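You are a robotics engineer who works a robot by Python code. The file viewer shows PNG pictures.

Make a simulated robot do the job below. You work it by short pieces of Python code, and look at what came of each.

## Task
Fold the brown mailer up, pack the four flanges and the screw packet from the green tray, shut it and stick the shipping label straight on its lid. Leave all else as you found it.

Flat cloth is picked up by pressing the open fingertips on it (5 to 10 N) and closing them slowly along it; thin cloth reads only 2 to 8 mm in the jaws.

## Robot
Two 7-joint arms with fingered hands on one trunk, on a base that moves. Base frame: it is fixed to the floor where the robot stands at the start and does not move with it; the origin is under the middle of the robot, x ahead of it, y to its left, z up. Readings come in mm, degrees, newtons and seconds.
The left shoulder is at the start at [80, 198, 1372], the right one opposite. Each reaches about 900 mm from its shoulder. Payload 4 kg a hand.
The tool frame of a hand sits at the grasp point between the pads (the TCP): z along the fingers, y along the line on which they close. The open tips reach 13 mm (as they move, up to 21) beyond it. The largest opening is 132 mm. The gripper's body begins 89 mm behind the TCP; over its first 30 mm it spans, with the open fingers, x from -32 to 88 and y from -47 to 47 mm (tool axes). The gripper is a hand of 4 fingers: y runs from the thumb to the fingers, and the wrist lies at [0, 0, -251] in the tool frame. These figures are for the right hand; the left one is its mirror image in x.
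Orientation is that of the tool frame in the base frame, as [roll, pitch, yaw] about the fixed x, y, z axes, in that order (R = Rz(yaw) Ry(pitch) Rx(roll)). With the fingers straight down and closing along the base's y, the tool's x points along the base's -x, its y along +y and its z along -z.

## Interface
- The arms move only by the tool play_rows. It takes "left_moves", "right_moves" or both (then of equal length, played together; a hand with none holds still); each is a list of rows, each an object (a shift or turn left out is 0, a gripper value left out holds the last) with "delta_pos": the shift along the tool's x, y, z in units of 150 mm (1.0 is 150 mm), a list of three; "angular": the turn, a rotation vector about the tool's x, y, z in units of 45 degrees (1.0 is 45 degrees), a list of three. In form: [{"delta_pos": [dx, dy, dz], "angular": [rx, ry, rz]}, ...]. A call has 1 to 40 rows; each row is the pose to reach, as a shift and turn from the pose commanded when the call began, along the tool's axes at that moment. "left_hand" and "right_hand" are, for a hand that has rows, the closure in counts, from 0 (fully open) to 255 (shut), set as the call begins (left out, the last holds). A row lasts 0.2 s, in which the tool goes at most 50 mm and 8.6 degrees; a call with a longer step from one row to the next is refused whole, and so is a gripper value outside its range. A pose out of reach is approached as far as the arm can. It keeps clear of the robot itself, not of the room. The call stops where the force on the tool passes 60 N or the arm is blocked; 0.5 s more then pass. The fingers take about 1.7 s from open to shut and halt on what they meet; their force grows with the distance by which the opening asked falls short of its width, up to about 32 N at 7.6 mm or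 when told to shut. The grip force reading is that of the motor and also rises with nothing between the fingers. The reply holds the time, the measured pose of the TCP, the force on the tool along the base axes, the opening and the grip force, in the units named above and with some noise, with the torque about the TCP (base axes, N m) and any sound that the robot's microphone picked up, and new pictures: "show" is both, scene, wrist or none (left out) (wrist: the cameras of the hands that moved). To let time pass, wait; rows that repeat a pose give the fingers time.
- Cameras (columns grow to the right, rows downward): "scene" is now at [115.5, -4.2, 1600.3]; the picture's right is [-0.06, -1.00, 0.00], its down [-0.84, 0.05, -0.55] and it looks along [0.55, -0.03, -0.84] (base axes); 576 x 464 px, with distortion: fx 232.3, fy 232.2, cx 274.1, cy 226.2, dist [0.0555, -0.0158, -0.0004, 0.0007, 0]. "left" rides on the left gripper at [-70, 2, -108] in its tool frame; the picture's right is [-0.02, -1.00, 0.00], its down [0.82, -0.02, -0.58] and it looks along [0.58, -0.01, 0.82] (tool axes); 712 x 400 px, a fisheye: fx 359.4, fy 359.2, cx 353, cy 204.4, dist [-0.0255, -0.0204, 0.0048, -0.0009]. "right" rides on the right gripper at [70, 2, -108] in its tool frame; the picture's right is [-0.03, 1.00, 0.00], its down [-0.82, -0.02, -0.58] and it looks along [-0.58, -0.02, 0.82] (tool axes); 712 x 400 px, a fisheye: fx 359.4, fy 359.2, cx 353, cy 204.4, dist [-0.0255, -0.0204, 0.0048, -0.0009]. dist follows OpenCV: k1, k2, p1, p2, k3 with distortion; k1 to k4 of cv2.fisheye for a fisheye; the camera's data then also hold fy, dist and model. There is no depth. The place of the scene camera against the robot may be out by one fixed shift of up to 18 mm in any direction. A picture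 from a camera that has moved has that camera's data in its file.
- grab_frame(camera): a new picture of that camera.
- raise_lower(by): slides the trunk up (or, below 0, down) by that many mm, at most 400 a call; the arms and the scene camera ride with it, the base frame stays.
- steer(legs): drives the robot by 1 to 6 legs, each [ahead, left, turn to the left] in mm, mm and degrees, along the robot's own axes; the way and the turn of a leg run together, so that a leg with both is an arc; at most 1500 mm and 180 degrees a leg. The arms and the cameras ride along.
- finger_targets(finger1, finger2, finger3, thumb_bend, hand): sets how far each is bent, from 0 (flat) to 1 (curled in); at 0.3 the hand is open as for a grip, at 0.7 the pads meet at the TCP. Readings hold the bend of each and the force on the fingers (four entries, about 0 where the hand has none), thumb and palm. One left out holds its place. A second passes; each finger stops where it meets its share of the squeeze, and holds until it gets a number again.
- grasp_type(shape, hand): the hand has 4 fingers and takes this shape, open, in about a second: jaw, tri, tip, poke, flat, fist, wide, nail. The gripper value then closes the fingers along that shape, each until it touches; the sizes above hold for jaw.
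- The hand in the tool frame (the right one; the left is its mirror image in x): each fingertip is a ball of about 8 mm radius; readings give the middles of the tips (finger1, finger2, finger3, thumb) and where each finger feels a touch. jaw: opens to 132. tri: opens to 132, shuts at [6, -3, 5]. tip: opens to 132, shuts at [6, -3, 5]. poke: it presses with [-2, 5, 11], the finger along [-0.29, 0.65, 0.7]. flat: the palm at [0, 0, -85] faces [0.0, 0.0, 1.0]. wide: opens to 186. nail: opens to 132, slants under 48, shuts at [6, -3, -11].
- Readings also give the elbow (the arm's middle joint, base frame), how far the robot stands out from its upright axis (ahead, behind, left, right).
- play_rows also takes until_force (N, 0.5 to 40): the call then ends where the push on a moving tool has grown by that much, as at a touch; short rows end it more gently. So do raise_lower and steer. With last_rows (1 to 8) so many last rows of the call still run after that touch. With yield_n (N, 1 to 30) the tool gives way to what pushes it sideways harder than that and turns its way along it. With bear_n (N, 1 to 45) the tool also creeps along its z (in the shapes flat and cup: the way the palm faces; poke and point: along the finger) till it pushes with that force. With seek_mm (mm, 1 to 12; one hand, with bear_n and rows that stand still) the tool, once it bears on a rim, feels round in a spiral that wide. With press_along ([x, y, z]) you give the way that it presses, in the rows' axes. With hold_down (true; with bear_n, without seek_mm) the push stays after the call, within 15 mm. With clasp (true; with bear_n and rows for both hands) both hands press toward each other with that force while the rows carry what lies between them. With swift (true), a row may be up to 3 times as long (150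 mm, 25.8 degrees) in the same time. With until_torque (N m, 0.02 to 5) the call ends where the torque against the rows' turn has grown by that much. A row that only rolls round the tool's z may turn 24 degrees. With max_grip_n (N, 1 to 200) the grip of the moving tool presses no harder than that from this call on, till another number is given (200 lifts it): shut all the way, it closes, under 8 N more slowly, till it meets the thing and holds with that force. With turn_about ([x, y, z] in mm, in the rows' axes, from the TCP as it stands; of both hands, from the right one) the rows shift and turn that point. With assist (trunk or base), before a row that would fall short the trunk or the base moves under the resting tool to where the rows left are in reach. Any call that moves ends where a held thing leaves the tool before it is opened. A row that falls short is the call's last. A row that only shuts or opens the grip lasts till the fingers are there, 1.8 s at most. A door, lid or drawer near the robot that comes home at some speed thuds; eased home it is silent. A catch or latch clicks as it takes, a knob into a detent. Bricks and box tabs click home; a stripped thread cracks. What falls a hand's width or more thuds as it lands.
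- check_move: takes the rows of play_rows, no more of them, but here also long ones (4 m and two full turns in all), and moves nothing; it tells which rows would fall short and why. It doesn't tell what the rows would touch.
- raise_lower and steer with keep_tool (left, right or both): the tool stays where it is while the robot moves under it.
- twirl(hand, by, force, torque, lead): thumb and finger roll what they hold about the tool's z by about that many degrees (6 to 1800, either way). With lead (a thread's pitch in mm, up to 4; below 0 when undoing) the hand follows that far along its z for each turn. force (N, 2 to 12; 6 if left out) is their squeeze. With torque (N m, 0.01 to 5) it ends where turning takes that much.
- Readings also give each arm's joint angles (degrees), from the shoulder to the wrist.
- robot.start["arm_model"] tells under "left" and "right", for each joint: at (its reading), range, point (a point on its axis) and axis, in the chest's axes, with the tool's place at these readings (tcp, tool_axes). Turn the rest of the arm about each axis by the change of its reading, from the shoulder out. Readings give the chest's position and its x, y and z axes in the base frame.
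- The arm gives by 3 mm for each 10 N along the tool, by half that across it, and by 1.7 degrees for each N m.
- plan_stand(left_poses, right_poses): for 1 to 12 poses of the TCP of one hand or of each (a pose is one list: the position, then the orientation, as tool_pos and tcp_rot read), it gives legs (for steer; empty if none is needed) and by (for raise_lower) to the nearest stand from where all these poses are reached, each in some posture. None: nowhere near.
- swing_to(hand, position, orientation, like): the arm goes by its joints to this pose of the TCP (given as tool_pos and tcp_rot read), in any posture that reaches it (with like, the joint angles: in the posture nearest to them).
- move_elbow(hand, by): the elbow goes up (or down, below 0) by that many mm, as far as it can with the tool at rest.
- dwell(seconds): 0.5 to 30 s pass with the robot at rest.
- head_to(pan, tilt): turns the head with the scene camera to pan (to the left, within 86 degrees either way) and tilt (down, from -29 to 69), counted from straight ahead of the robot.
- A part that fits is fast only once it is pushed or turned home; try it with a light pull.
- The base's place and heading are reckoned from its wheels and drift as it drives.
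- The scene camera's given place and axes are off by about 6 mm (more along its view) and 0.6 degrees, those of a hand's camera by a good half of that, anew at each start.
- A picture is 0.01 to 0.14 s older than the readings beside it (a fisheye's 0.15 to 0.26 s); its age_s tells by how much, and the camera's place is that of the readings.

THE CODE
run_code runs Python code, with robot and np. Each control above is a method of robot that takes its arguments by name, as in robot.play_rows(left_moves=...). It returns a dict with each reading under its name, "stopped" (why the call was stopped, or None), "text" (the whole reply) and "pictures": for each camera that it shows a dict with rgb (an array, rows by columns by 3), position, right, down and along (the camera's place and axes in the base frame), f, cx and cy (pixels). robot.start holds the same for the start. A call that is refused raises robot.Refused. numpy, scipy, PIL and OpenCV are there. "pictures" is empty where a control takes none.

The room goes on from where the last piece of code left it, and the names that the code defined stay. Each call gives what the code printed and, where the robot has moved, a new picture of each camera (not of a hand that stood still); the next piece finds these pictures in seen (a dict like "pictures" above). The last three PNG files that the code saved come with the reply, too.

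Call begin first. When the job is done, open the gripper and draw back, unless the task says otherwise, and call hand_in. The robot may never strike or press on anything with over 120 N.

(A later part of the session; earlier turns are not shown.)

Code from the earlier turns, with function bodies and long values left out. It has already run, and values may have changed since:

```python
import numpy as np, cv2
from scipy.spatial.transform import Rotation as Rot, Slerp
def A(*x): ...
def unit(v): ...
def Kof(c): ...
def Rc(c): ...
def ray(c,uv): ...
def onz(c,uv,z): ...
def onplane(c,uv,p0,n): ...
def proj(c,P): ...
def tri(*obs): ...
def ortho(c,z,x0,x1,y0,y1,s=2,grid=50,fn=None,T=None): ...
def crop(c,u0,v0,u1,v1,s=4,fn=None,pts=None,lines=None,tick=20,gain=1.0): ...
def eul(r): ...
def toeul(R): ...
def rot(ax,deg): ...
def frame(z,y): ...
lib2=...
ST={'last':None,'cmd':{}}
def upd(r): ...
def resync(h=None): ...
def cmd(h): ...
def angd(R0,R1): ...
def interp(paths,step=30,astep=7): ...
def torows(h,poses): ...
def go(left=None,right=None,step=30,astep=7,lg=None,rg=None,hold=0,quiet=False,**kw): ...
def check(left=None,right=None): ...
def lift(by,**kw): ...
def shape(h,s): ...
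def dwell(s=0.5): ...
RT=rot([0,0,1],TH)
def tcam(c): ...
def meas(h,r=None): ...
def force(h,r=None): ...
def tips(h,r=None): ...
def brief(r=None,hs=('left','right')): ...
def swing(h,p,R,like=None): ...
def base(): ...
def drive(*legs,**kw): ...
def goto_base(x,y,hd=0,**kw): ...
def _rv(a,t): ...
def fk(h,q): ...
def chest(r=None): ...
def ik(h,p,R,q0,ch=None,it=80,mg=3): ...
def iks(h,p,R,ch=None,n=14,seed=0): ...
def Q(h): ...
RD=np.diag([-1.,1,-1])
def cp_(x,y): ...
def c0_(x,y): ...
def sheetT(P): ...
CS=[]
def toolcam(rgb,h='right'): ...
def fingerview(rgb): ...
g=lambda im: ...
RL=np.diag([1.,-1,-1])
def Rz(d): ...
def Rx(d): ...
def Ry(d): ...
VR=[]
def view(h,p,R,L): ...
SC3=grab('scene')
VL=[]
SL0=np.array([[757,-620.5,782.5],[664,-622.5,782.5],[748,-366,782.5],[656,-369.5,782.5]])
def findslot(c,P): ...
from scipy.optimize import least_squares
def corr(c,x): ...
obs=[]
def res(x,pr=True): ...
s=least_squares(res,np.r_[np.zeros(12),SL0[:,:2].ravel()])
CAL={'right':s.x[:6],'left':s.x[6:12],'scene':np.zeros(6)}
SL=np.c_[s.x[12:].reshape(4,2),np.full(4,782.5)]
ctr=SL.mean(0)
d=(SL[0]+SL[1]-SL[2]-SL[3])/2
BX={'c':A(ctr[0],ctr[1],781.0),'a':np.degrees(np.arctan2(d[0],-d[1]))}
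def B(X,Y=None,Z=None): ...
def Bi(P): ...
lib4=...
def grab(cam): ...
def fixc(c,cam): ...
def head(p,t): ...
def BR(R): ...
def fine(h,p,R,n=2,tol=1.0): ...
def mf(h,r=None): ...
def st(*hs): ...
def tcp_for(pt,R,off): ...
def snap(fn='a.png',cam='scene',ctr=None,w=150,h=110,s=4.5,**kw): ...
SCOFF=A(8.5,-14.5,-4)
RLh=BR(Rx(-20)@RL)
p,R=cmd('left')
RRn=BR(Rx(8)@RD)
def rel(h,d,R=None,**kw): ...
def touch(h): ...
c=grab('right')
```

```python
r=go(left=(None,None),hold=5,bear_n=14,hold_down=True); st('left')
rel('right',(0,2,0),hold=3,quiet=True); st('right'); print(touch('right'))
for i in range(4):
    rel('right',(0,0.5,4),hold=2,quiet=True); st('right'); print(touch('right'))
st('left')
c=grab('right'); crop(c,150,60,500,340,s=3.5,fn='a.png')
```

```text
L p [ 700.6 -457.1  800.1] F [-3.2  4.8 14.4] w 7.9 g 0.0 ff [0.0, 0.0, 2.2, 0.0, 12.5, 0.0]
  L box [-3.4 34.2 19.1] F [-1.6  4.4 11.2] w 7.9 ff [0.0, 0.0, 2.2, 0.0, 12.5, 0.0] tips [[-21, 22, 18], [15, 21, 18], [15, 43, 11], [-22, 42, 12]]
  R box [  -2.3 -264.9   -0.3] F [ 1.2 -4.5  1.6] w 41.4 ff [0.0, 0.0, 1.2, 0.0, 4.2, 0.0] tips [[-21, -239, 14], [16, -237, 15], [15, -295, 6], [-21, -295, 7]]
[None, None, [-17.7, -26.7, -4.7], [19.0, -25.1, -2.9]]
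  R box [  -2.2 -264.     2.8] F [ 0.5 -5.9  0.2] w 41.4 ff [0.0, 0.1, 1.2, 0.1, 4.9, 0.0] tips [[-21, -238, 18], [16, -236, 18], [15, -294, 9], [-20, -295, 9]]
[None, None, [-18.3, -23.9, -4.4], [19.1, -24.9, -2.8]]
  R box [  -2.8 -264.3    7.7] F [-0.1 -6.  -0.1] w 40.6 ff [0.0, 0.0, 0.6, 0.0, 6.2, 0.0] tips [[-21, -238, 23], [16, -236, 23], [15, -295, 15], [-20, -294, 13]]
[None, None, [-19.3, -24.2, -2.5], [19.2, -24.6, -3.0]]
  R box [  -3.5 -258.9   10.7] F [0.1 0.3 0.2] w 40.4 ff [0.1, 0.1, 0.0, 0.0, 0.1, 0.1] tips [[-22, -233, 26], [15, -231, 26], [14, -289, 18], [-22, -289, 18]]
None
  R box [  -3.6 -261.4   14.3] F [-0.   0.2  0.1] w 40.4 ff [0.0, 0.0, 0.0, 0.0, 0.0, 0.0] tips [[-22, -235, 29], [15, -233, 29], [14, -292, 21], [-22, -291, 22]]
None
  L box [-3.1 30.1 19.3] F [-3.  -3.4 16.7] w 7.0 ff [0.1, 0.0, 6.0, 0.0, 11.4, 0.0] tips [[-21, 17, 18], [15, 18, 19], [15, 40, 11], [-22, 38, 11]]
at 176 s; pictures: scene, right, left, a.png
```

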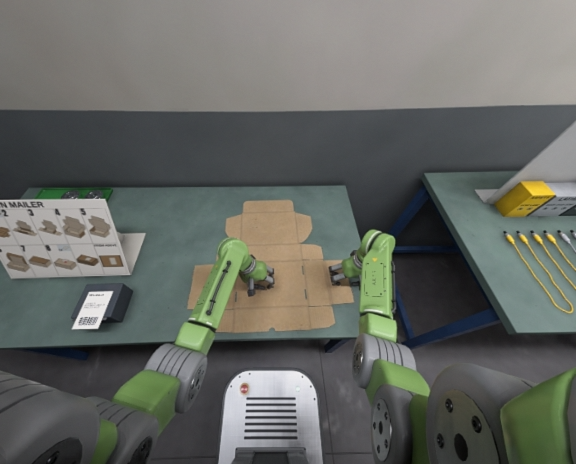

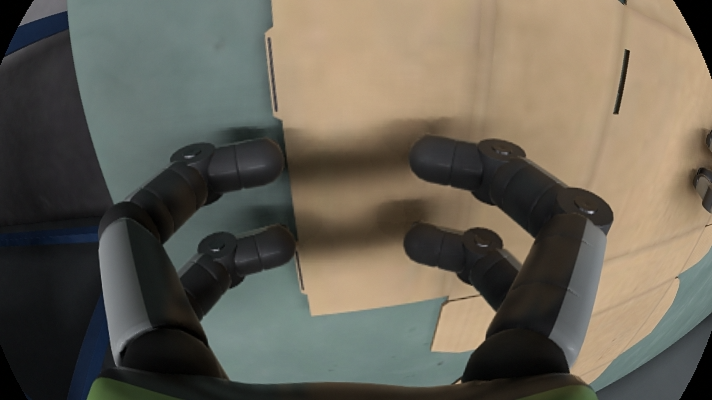

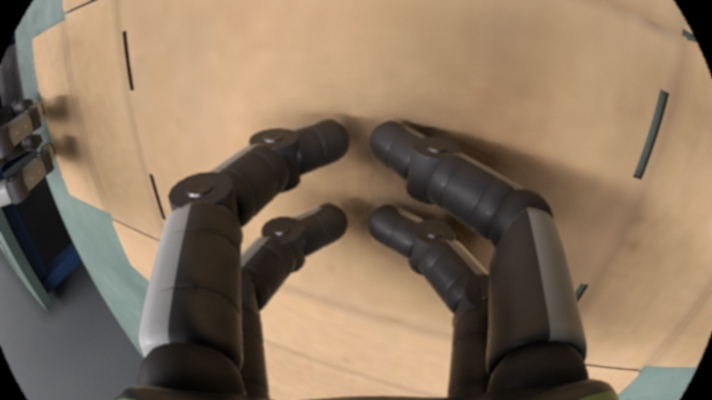

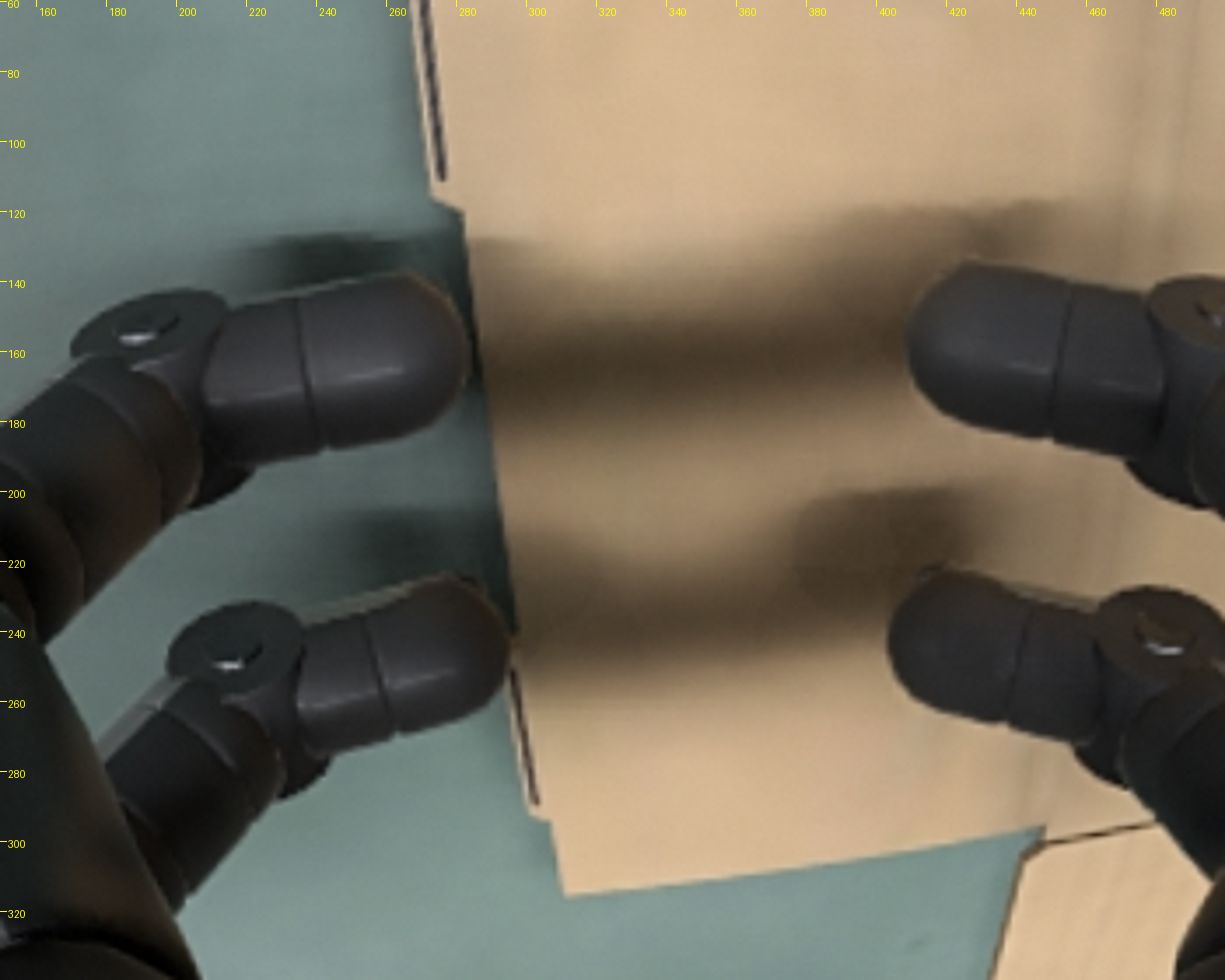

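```python
rel('right',(0,-15,40),quiet=True)
resync('left'); rel('left',(0,0,30),quiet=True)
go(left=(B(-40,30,110),BR(RL)),lg=0,hold=6,quiet=True)
def locate(c,show=None,z=1.5,verbose=True):
    """refit blank pose from the slots seen in camera c"""
    loc=np.array([[47.2,-126.85,z],[-47.2,-126.85,z],[47.2,126.85,z],[-47.2,126.85,z]]); got=[]
    for L in loc:
        P=B(L); s=4; w=42; wy=24
        im=np.array(ortho(c,z,L[0]-w,L[0]+w,L[1]-wy,L[1]+wy,s=s,grid=0,T=B)).astype(float)
        red=im[...,0]; m=(red<np.median(red)*0.8).astype(np.uint8); n,lab,stt,cen=cv2.connectedComponentsWithStats(m)
        for i in range(1,n):
            x,y,ww,hh,ar=stt[i]
            if 30*s<hh<42*s and ww<12*s and x>0 and y>0 and x+ww<im.shape[1] and y+hh<im.shape[0]:
                got.append((L,B(L[0]+w-(y+hh/2-.5)/s,L[1]+wy-cen[i][0]/s,z)))
    if len(got)>=2: fitbox([g[0] for g in got],[g[1] for g in got])
    if verbose: print('slots',len(got),'box',BX['c'],round(BX['a'],2))
def fitbox(Ls,Ps):
    Ls=np.array(Ls,float)[:,:2]; Ps=np.array(Ps,float)[:,:2]; l=Ls-Ls.mean(0); p=Ps-Ps.mean(0)
    a=np.degrees(np.arctan2((l[:,0]*p[:,1]-l[:,1]*p[:,0]).sum(),(l*p).sum())); R2=Rz(a)[:2,:2]; t=Ps.mean(0)-R2@Ls.mean(0)
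    BX['a']=a; BX['c']=A(t[0],t[1],781); return np.linalg.norm(Ls@R2.T+t-Ps,axis=1)
locate(grab('left'))
go(left=(B(0,35,30),BR(RL)),lg=40,hold=3,quiet=True)
go(left=(B(0,35,5),BR(RL)),until_force=5,step=4,quiet=True)
r=go(left=(None,None),hold=6,bear_n=15,hold_down=True); st('left'); print(touch('left'))
r=upd(robot.finger_targets(finger1=0.0,finger2=0.0,hand='right')); dwell(0.7); print(ST['last']['right_fingertips'],ST['last']['right_bend'],ST['last']['right_shape'])
```

```text
!! off left 8.3 0.5
slots 3 box [ 706.8 -479.9  781. ] 1.57
STOPPED: stopped in row 6 (left hand): the force on the tool changed by as much as was asked; the commanded pose now lies on the row's line, as far along as the tool got
  TEXT: stopped in row 6 (left hand): the force on the tool changed by as much as was asked; the commanded pose now lies on the row's line, as far along as the tool got
  L p [ 706.  -446.9  796.5] F [ 0.  -0.4  0.9] w 109.6 g 0.0 ff [0.0, 0.1, 0.0, 0.0, 0.0, 0.0]
  L p [ 705.8 -447.2  796.2] F [-3.9  2.5 16.3] w 111.2 g 0.0 ff [8.2, 0.9, 6.4, 0.1, 0.2, 0.1]
  L box [-0.1 32.6 15.2] F [-4.4  1.1 14. ] w 111.2 ff [8.2, 0.9, 6.4, 0.1, 0.2, 0.1] tips [[-19, -31, 10], [18, -31, 10], [18, 97, 10], [-18, 97, 10]]
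[[-19.6, 68.2, 12.3], [15.0, 68.5, 13.0], [16.9, -69.4, 12.8], None]
[[18.5, 74.9, -1.0], [-16.9, 74.0, -1.8], [-17.8, -29.2, -10.9], [17.8, -28.8, -10.9]] [0.3, 0.3, 0.62, 0.4] fingers
at 186 s; pictures: scene, right, left
```

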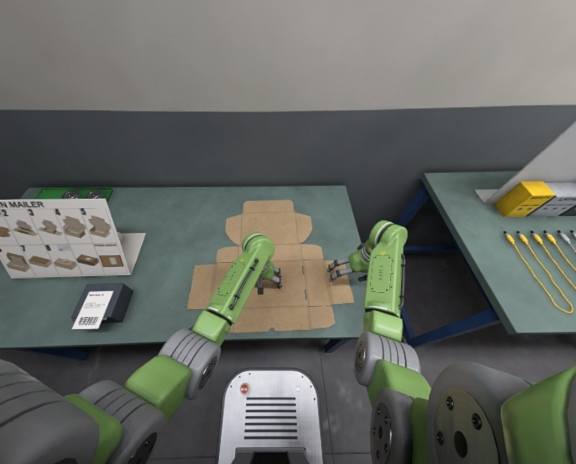

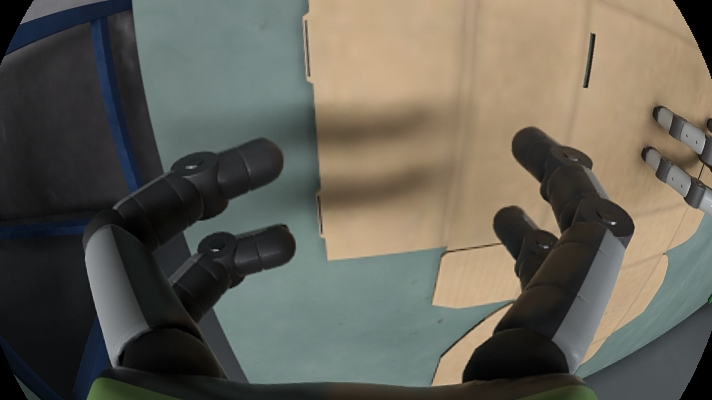

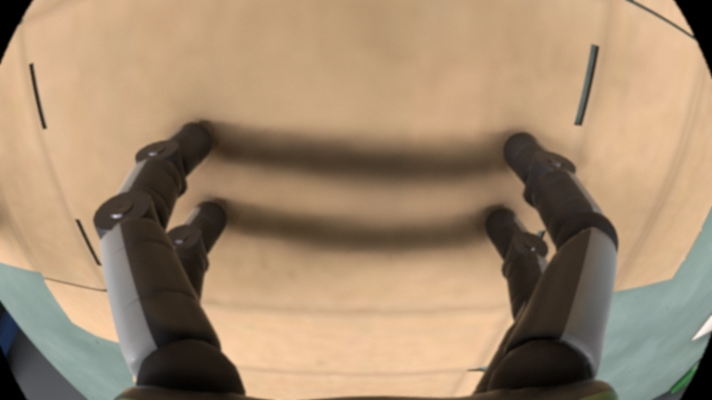

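```python
def fing(h,f1=None,f2=None,f3=None,th=None,wait=0.5):
    a={k:v for k,v in dict(finger1=f1,finger2=f2,finger3=f3,thumb_bend=th).items() if v is not None}
    r=upd(robot.finger_targets(hand=h,**a))
    if wait: r=dwell(wait)
    print('  tips',r[h+'_fingertips'],r[h+'_bend']); return r
fing('right',0,0)
fing('right',0.95,0.95); fing('right',0.95,0.95)
RRn=BR(Rx(-3)@RD)
go(right=(B(0,-278,20),RRn),hold=2,quiet=True); fine('right',B(0,-278,20),RRn); st('right')
r=go(right=(B(0,-278,-8),RRn),until_force=3,step=3,quiet=True); st('right')
rel('right',(0,0,-1.2),hold=3,quiet=True); st('right'); print(touch('right'))
```

```text
tips [[17.8, 103.3, -12.6], [-18.0, 104.6, -14.6], [-17.8, -29.2, -10.9], [17.8, -28.8, -10.9]] [0.0, 0.0, 0.62, 0.99]
  tips [[17.8, 14.1, 9.2], [-18.1, 15.6, 7.9], [-17.8, -29.2, -10.9], [17.8, -28.8, -10.9]] [0.64, 0.64, 0.62, 0.44]
  tips [[18.1, -18.2, -21.7], [-17.8, -19.8, -25.2], [-18.1, -29.4, -11.2], [17.4, -30.0, -9.8]] [0.88, 0.9, 0.61, 0.4]
  R box [   0.1 -278.1   20.7] F [ 0.5 -1.1  0.7] w 10.9 ff [0.0, 0.0, 0.1, 0.0, 0.1, 0.1] tips [[-18, -298, 57], [17, -297, 56], [18, -307, 33], [-18, -307, 33]]
STOPPED: stopped in row 10 (right hand): the force on the tool changed by as much as was asked; the commanded pose now lies on the row's line, as far along as the tool got
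  TEXT: stopped in row 10 (right hand): the force on the tool changed by as much as was asked; the commanded pose now lies on the row's line, as far along as the tool got
  R p [ 715.9 -759.   776.2] F [ 0.3 -0.3  2.2] w 9.9 g 0.7 ff [0.0, 0.0, 0.1, 0.0, 1.2, 0.0]
  R box [   1.5 -279.3   -4.8] F [ 0.2 -0.3  2.2] w 9.9 ff [0.0, 0.0, 0.1, 0.0, 1.2, 0.0] tips [[-16, -299, 31], [19, -298, 31], [19, -308, 8], [-17, -307, 8]]
  R box [   2.3 -277.9   -3.6] F [-0.2 -0.8  2.7] w 9.8 ff [0.0, 0.0, 0.5, 0.0, 2.4, 0.0] tips [[-15, -297, 32], [19, -297, 32], [20, -307, 9], [-17, -306, 9]]
[None, None, [-19.2, -24.3, -3.4], [18.0, -25.3, -2.5]]
at 198 s; pictures: scene, right
```

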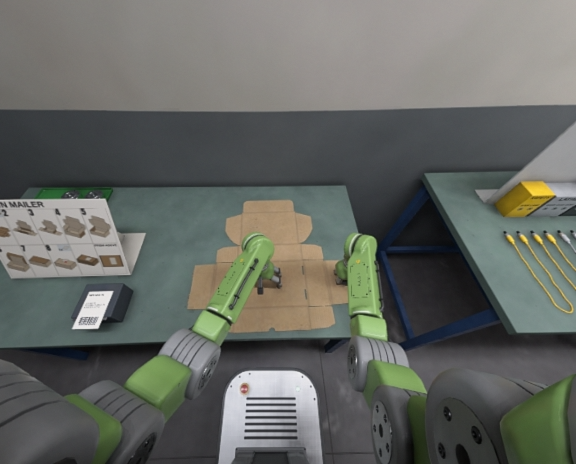

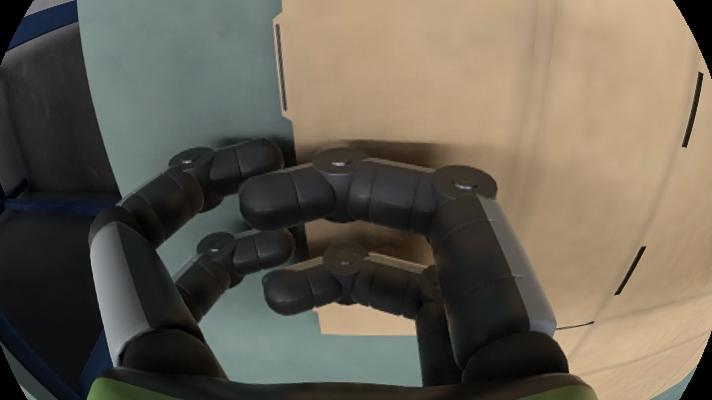

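```python
def Fb(h): return Rz(-BX['a'])@mf(h)
for i in range(10):
    rel('right',(0,2.5,0),hold=3,quiet=True); F=Fb('right'); print(Bi(meas('right')[0]),F,touch('right')[2:] if touch('right') else None)
    if F[1]<-5.5: break
st('left')
y0=Bi(cmd('right')[0]); 
for i in range(1,6):
    th=np.radians(1.5*i); p=y0+A(0,160*(1-np.cos(th)),160*np.sin(th))
    go(right=(B(p),None),hold=3,quiet=True); F=Fb('right'); print(Bi(meas('right')[0]),F,touch('right')[2:] if touch('right') else None)
c=grab('left'); crop(c,0,20,250,300,s=3.5,fn='a.png')
```

```text
STOPPED: stopped in row 3 (right hand): the held thing left the tool; the commanded pose is now the measured one
  TEXT: stopped in row 3 (right hand): the held thing left the tool; the commanded pose is now the measured one
  R p [ 717.6 -754.3  775.4] F [0.2 0.5 1.6] w 10.0 g 0.7 ff [0.0, 0.0, 0.0, 0.0, 1.5, 0.1]
[   3.3 -274.7   -5.6] [-0.2  0.4  0.9] [None, [18.1, -24.4, -3.2]]
[   2.8 -272.2   -5.5] [ 0.  -0.6  1.1] [None, [17.7, -24.2, -2.6]]
[   3.2 -270.1   -5.4] [-0.3 -2.4  1.6] [[-17.9, -23.0, -7.2], [18.1, -24.8, -3.7]]
[   2.6 -268.7   -5.5] [ 0.2 -3.8  3.1] [[-18.2, -25.4, -5.6], [17.6, -26.1, -3.9]]
[   3.  -266.8   -2.9] [ 0.6 -6.   3.7] [[-17.4, -26.3, -4.6], [19.2, -27.4, -3.7]]
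  L box [ 0.4 33.7 15.1] F [-1.7  3.  14.5] w 110.8 ff [8.2, 0.0, 6.4, 0.0, 0.2, 0.1] tips [[-17, -30, 10], [18, -31, 10], [18, 98, 10], [-17, 96, 10]]
[   2.8 -266.9   -1. ] [ 0.8 -2.7 -0.6] [[-17.3, -27.2, -2.3], [18.4, -27.7, -2.5]]
[   2.  -266.6    2.9] [-0.5 -4.8 -0.1] [[-16.7, -26.7, -2.4], [19.0, -28.1, -1.9]]
[   2.8 -266.2    6.8] [ 0.7 -4.7  0.3] [[-16.8, -28.2, -1.4], [19.2, -28.2, -1.9]]
[   2.9 -266.3   11.3] [-0.  -4.4  0.3] [[-17.6, -28.3, -2.1], [19.0, -27.9, -2.0]]
[   3.6 -265.    15.4] [-1.  -5.6  0.6] [[-16.9, -28.1, -2.2], [18.4, -27.8, -2.6]]
at 208 s; pictures: scene, right, a.png
```

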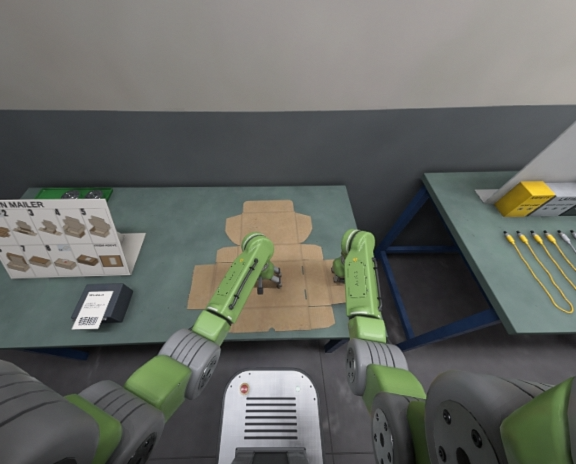

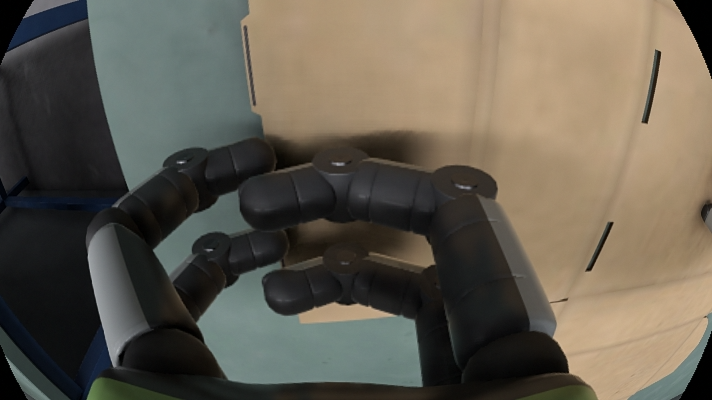

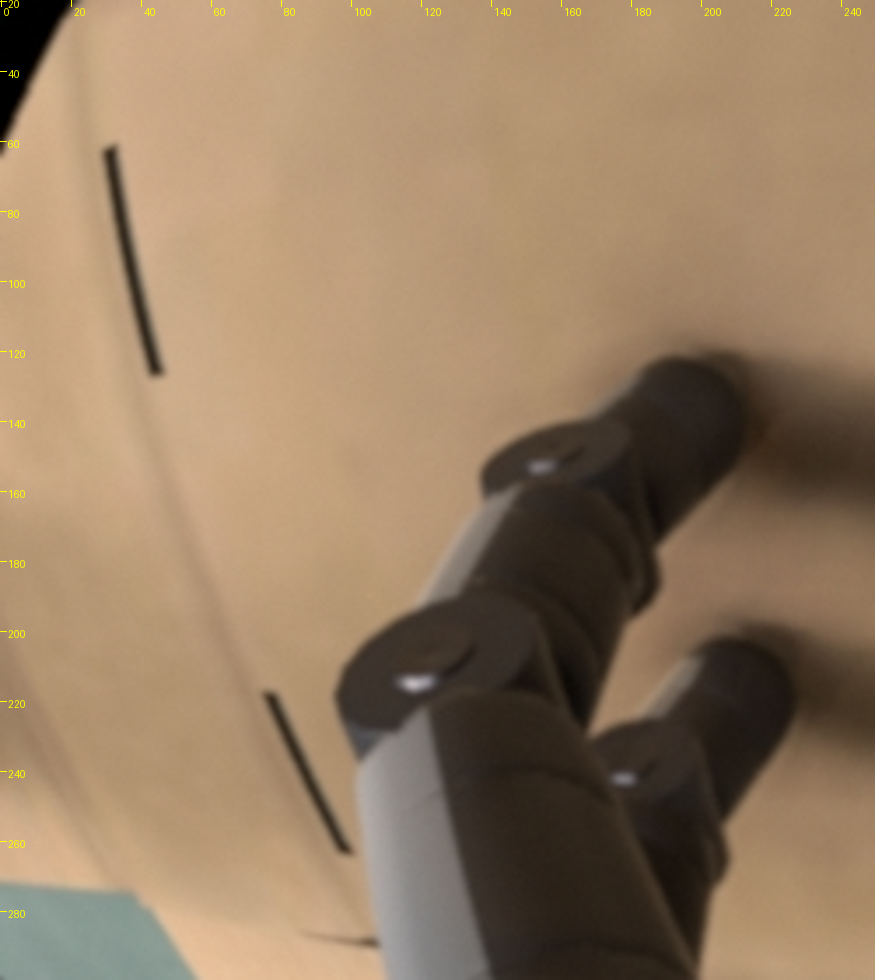

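```python
R0=cmd('right')[1]; pc=Bi(cmd('right')[0]); off=A(0,-26,-2.5)
pe=Bi(cmd('right')[0]+R0@off); print('edge cmd',pe)
hy=A(pe[0],-133.5,1.5); v=pe-hy; print(np.linalg.norm(v),np.degrees(np.arctan2(v[2],-v[1])))
for d in (4,8,12,16,20,24,28):
    R=Rz(BX['a'])@Rx(-d*0.5)@Rz(-BX['a'])@R0
    go(right=(tcp_for(B(hy+Rx(-d)@v),R,off),R),step=5,hold=3,quiet=True); F=Fb('right'); print(d,Bi(meas('right')[0]+meas('right')[1]@off),F,touch('right')[2:] if touch('right') else None)
    if np.linalg.norm(F)<1: break
snap()
```

```text
edge cmd [   3.3 -289.1   19.1]
156.61868196262586 6.467503212751447
4 [   2.5 -288.6   31.8] [-0.6 -3.3  0.3] [[-16.3, -26.9, -1.5], [20.0, -28.5, -2.2]]
STOPPED: stopped in row 5 (right hand): the held thing left the tool; the commanded pose is now the measured one
  TEXT: stopped in row 5 (right hand): the held thing left the tool; the commanded pose is now the measured one
  R p [ 717.1 -739.3  815. ] F [0.  0.2 1. ] w 10.7 g 0.0 ff [0.0, 0.0, 0.1, 0.0, 0.0, 0.1]
8 [   3.3 -285.2   39.4] [ 0.3 -0.2  0.8] None
at 210 s; pictures: scene, right, a.png
```

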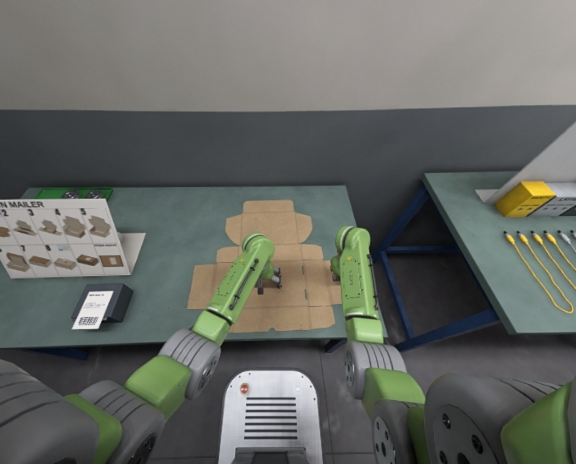

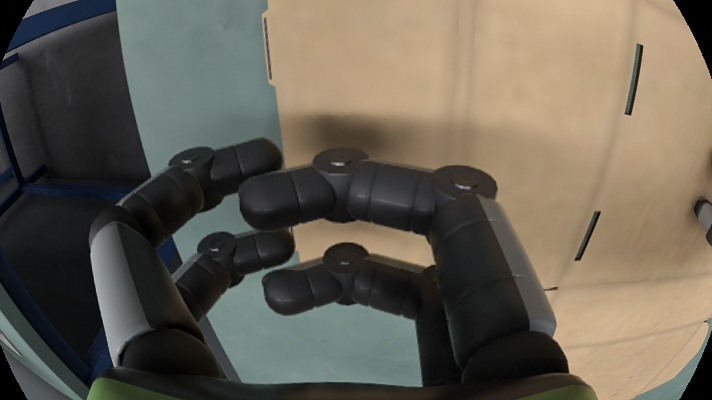

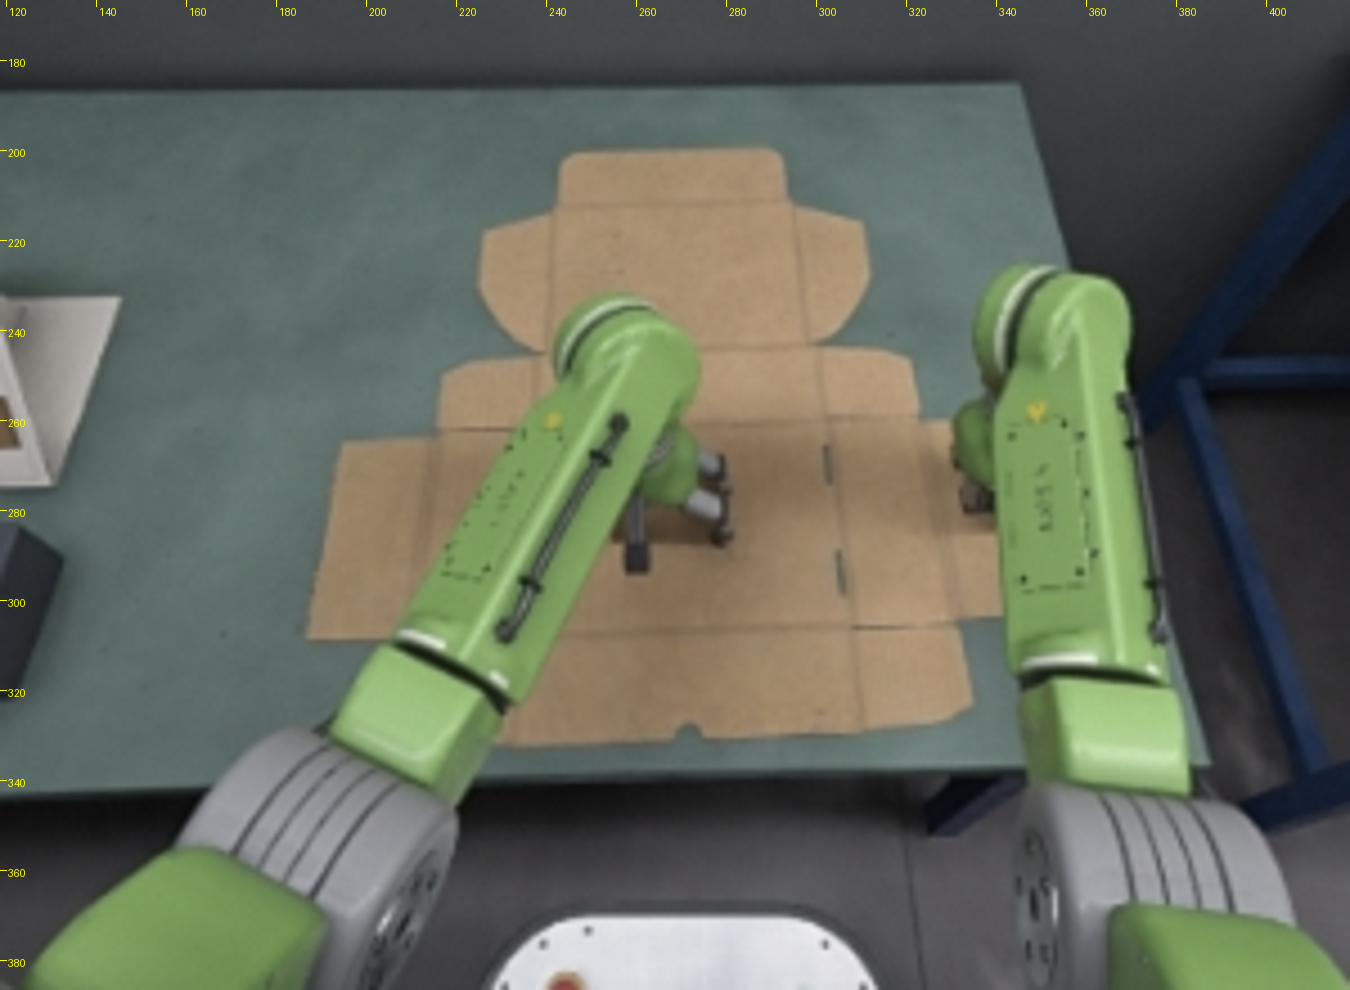

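```python
def brief(r=None,hs=('left','right')):
    r=r or ST['last']
    known=('time','left_','right_','trunk','robot x','stands','chest','head','left joints allow','right joints allow')
    ex=[l for l in r['text'].split('\n') if not l.startswith(known)]
    if ex: print('  TEXT:',' | '.join(ex).split('; the commanded')[0])
    for h in hs:
        print(' ',h[0].upper(),'p',meas(h,r)[0],'box',Bi(meas(h,r)[0]),'F',mf(h,r),'w',r[h+'_grip_width'],'ff',r[h+'_finger forces'])
resync('right'); go(right=(A(660,-790,920),RD),quiet=True); shape('right','jaw')
resync('left'); rel('left',(0,0,25),quiet=True)
go(left=(B(0,0,30),BR(RL)),quiet=True)
go(left=(B(0,0,5),BR(RL)),until_force=5,step=4,quiet=True)
go(left=(None,None),hold=4,bear_n=10)
p,R=cmd('left')
go(left=(p+A(-70,0,0),R),step=10,bear_n=10,hold=2)
c=snap(w=170,h=120,s=4)
print(onz(c,[(200,341),(350,338.5)],780))
```

```text
!! off left 8.4 0.3
  TEXT: stopped in row 7 (left hand): the force on the tool changed by as much as was asked
  L p [ 707.5 -479.5  796.7] box [ 0.7  0.3 15.7] F [-0.  -0.3  0.7] w 110.5 ff [0.0, 0.2, 0.0, 0.0, 0.0, 0.0]
  L p [ 707.1 -480.1  795.8] box [ 0.3 -0.3 14.8] F [-2.7  0.7  9.7] w 110.4 ff [4.4, 1.2, 5.1, 0.1, 0.1, 0.1]
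  L p [ 639.3 -480.7  796.3] box [-67.4   1.   15.3] F [ 3.9 -0.1 10.1] w 111.1 ff [4.8, 1.3, 3.1, 0.0, 0.8, 0.1]
[[ 512.3 -253.8  780. ]
 [ 516.1 -740.7  780. ]]
at 220 s; pictures: scene, right, left, a.png
```

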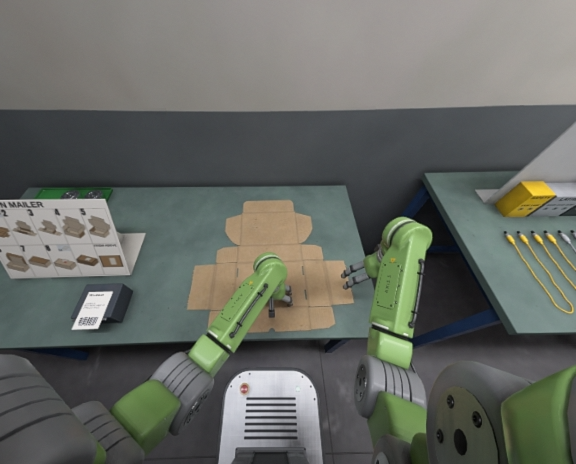

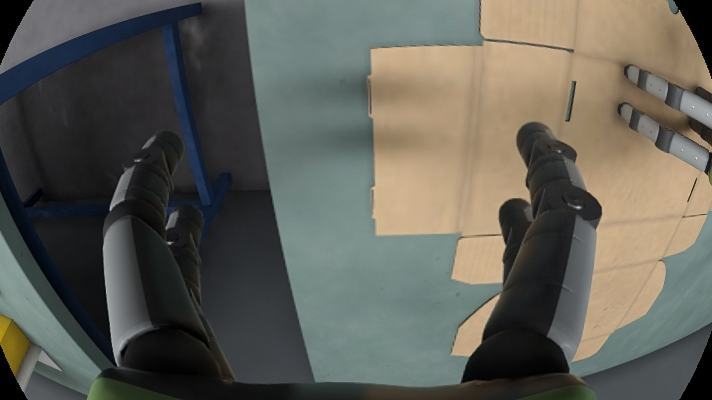

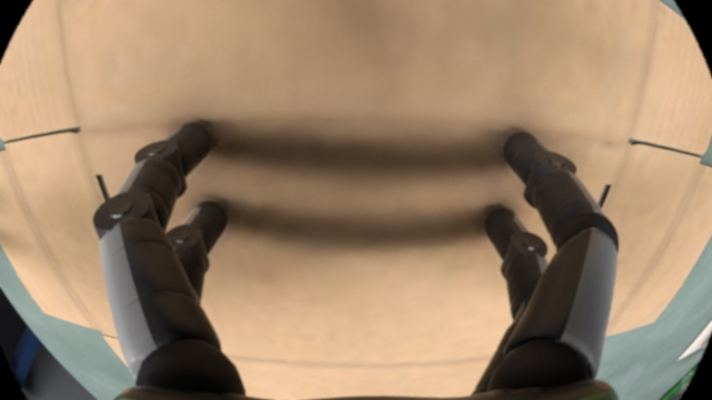

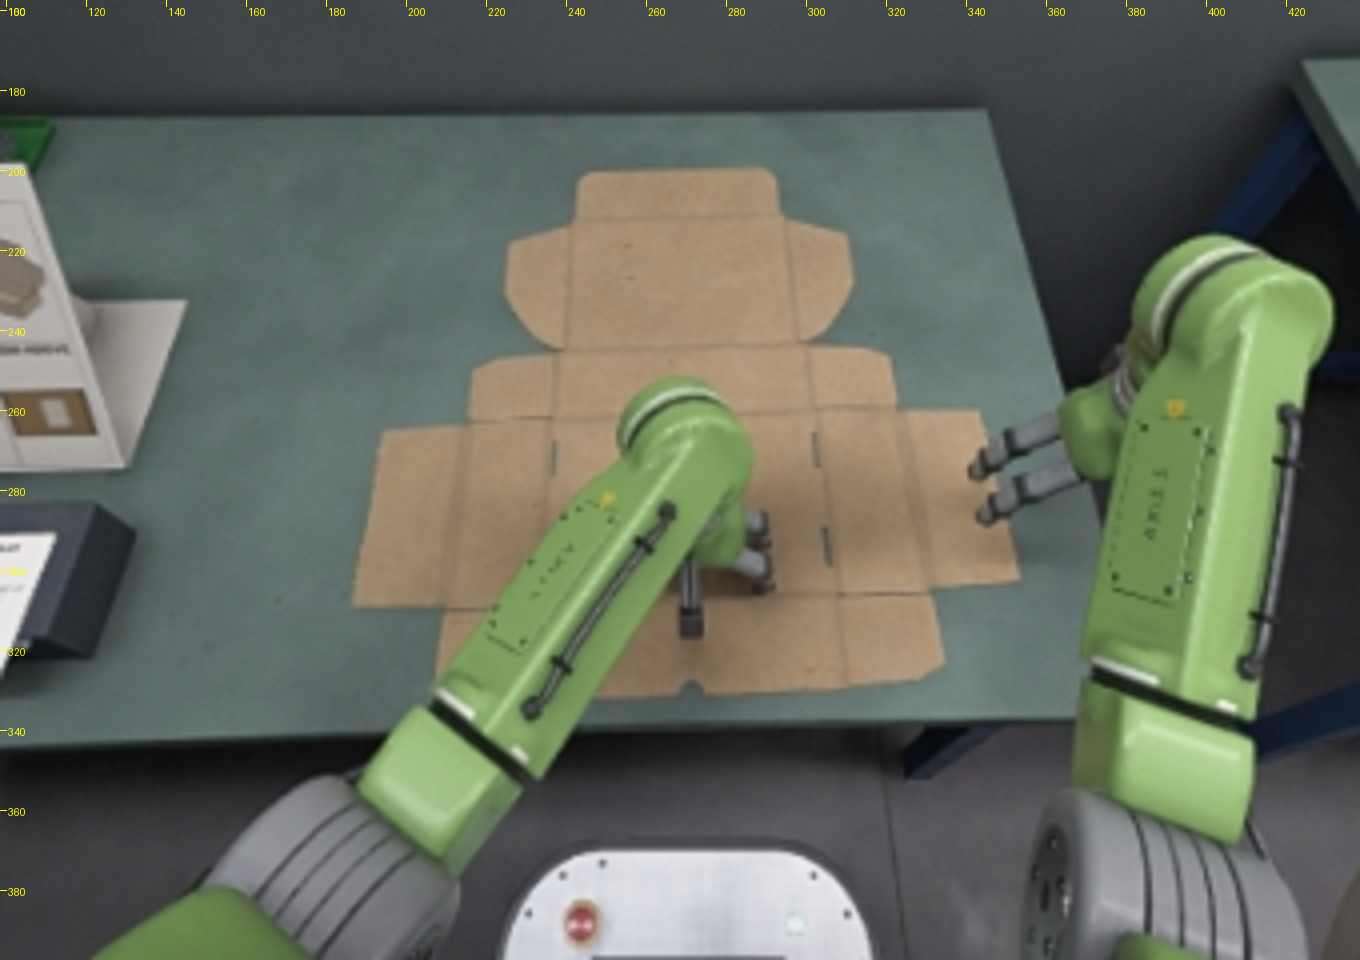

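```python
resync(); rel('left',(0,0,60),quiet=True)
go(left=(B(0,150,120),BR(RL)),quiet=True,hold=2); locate(grab('left'))
go(left=(B(125,255,45),BR(RL)),right=(B(125,-255,45),BR(RD)),lg=235,rg=235,hold=3)
def down(h,F=4,dz=-40,step=4):
    r=rel(h,(0,0,dz),until_force=F,step=step,quiet=True); return meas(h)[0]
print(down('left'),down('right'))
st()
```

```text
!! off left 9.2 0.2
slots 3 box [ 705.  -480.4  781. ] 1.59
  L p [ 821.  -222.5  826.8] box [123.1 254.6  45.8] F [ 0.2 -0.  -0.1] w 9.5 ff [0.0, 0.0, 0.0, 0.0, 0.1, 0.0]
  R p [ 837.3 -732.6  824.6] box [ 125.2 -255.7   43.6] F [ 0.2  0.  -0.1] w 9.3 ff [0.1, 0.1, 0.0, 0.1, 0.0, 0.1]
  TEXT: stopped in row 10 (left hand): the force on the tool changed by as much as was asked
  L p [ 825.2 -221.1  793.9] box [127.3 255.9  12.9] F [-0.1  0.1  1.4] w 10.1 ff [0.0, 0.9, 0.0, 0.0, 0.3, 0.0]
  TEXT: stopped in row 10 (right hand): the force on the tool changed by as much as was asked
  R p [ 836.2 -732.6  794.3] box [ 124.1 -255.7   13.3] F [-0.1 -0.1  0. ] w 10.6 ff [0.1, 0.0, 0.3, 0.0, 0.3, 0.1]
[ 825.2 -221.1  793.9] [ 836.2 -732.6  794.3]
  L box [126.6 255.7  12.6] F [0.5 0.8 0.4] w 10.3 ff [0.0, 0.1, 0.1, 0.1, 0.1, 0.1] tips [[108, 243, 7], [144, 241, 7], [145, 269, 8], [109, 269, 7]]
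  R box [ 124.1 -255.7   13.3] F [-0.1 -0.1  0. ] w 10.6 ff [0.1, 0.0, 0.3, 0.0, 0.3, 0.1] tips [[106, -243, 8], [141, -244, 8], [143, -269, 8], [106, -269, 9]]
at 231 s; pictures: scene, right, left
```

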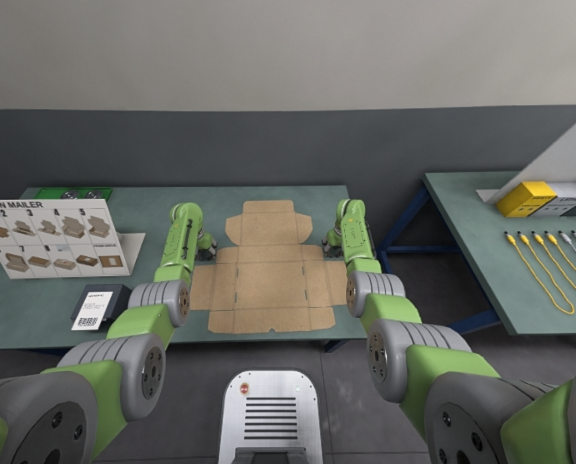

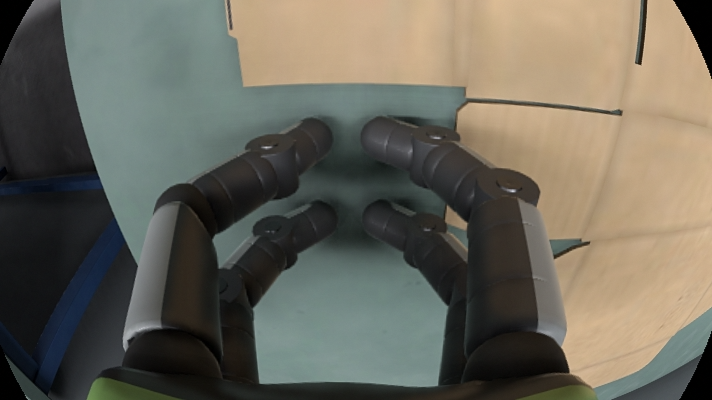

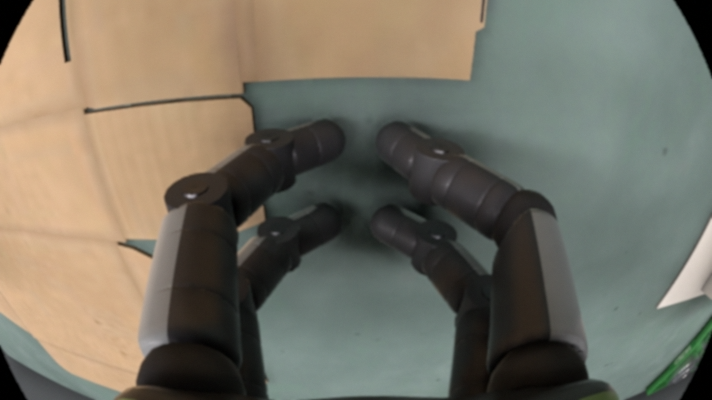

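```python
pl,Rl=cmd('left'); pr,Rr=cmd('right')
go(left=(A(745,pl[1],pl[2]),RL),right=(A(750,pr[1],pr[2]),RD),step=8,bear_n=2.5,hold=1)
snap(w=170,h=120,s=4)
```

```text
L p [ 743.2 -220.6  793.9] box [ 45.3 258.7  12.9] F [ 0.4 -0.2  3.3] w 11.3 ff [3.4, 0.0, 0.1, 0.0, 0.1, 0.0]
  R p [ 749.7 -733.6  794.8] box [  37.6 -254.3   13.8] F [-1.  -0.4  3.9] w 10.6 ff [1.3, 0.1, 0.0, 0.1, 2.4, 0.0]
at 234 s; pictures: scene, right, left, a.png
```

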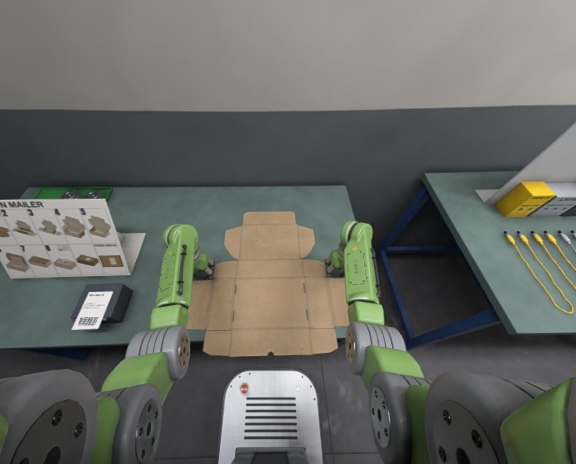

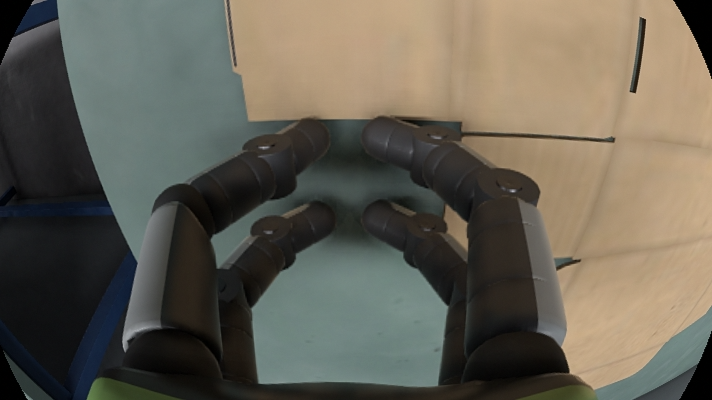

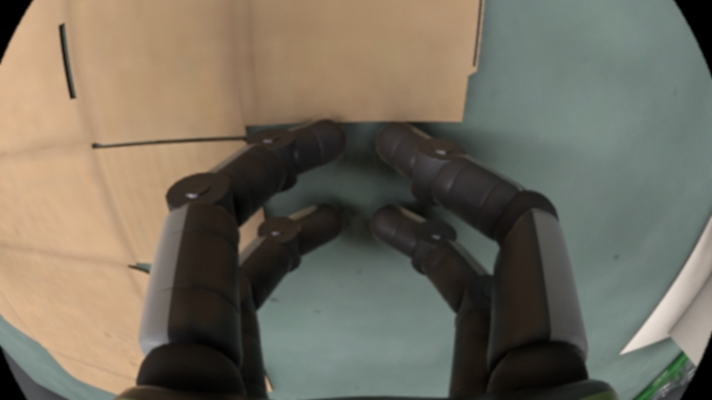

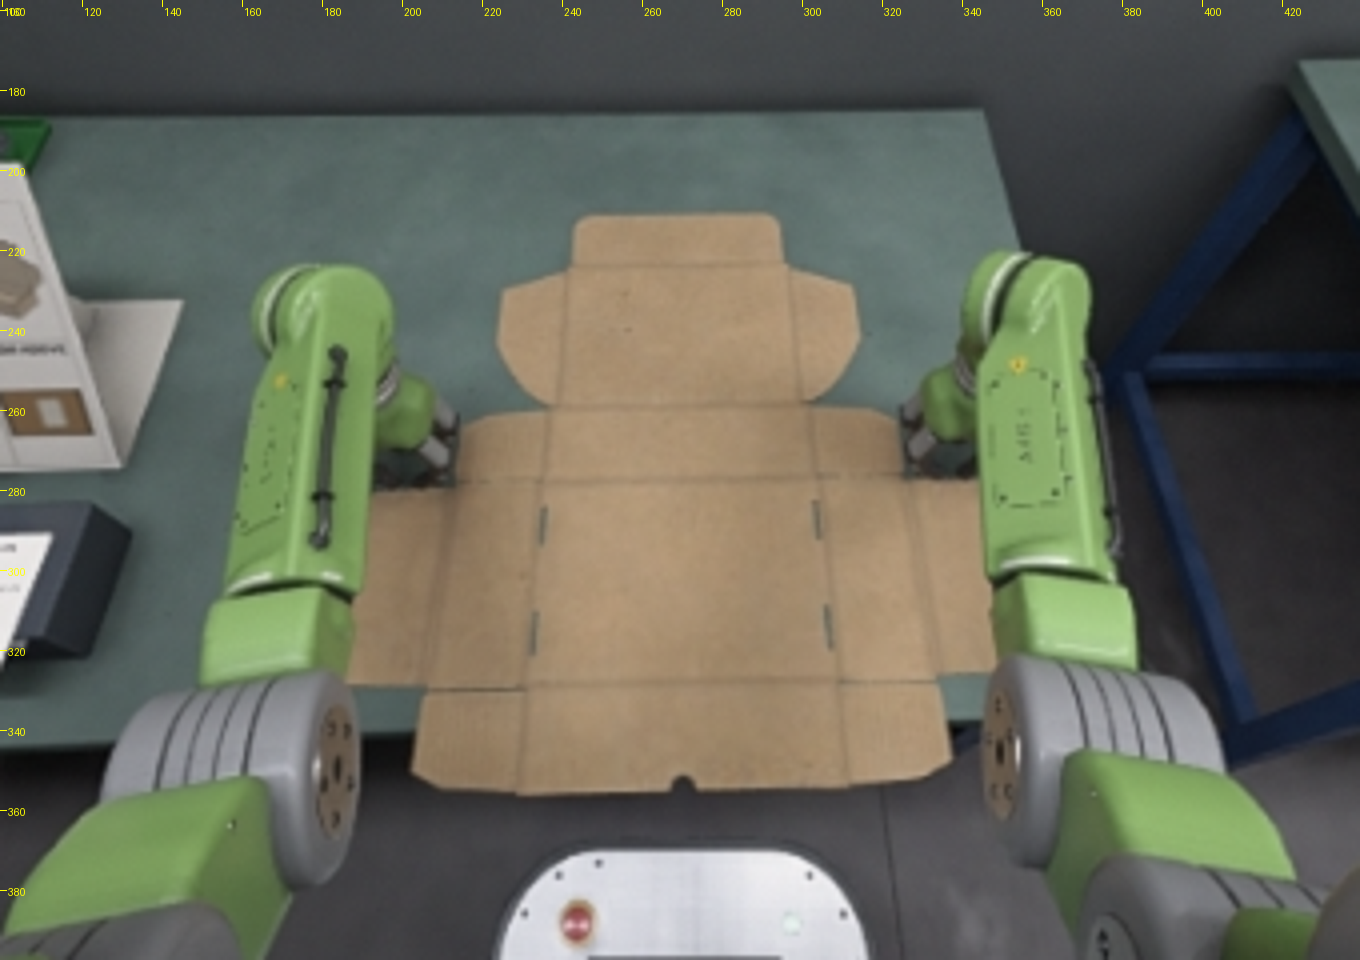

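```python
go(left=(cmd('left')[0]+A(8,0,60),None),right=(cmd('right')[0]+A(8,0,60),None),quiet=True)
go(left=(A(720,-260,920),RL),right=(A(680,-720,920),RD),lg=0,rg=0,quiet=True)
goto_base(140,-478,-0.3)
BX['c']=A(640,-480,781); BX['a']=0.6
go(left=(B(-50,0,140),RL),hold=2,quiet=True); locate(grab('left'))
RS=BR(Ry(-25)@Rz(90)@RD); print(RS)
check(right=[(B(-130,-150,100),RS),(B(-170,-70,-15),RS),(B(-140,-70,-15),RS),(B(-100,-70,55),RS),(B(-50,-70,50),RS)])
for p in (B(45,55,15),): print(iks('left',p,RL))
print(Q('left'),Q('right'),chest()[0])
```

```text
base [ 139.3 -474.8   -0.4] None
slots 4 box [ 636.8 -477.9  781. ] 0.73
[[ 0.  -0.9  0.4]
 [-1.  -0.   0. ]
 [-0.  -0.4 -0.9]]
every row is in reach
right fingertips at the last pose, as now bent (base frame): [[594.0, -493.0, 795.0], [589.0, -457.0, 795.0], [722.0, -438.0, 857.0], [727.0, -473.0, 856.0]]
[array([-16.7,  23.2,   6.1,  55.9, 148. , 102.8,  75.1]), array([-16.7,  13.6,  35.5,  29. ,  27.9, -93.2, -45. ])]
[ -27.7   -8.7   53.1   59.8   48.2 -131.6  -13.7] [  7.  -17.5  43.2  85.  123.  144.   25.9] [ 142.1 -477.3 1392. ]
at 240 s; pictures: scene, right, left
```

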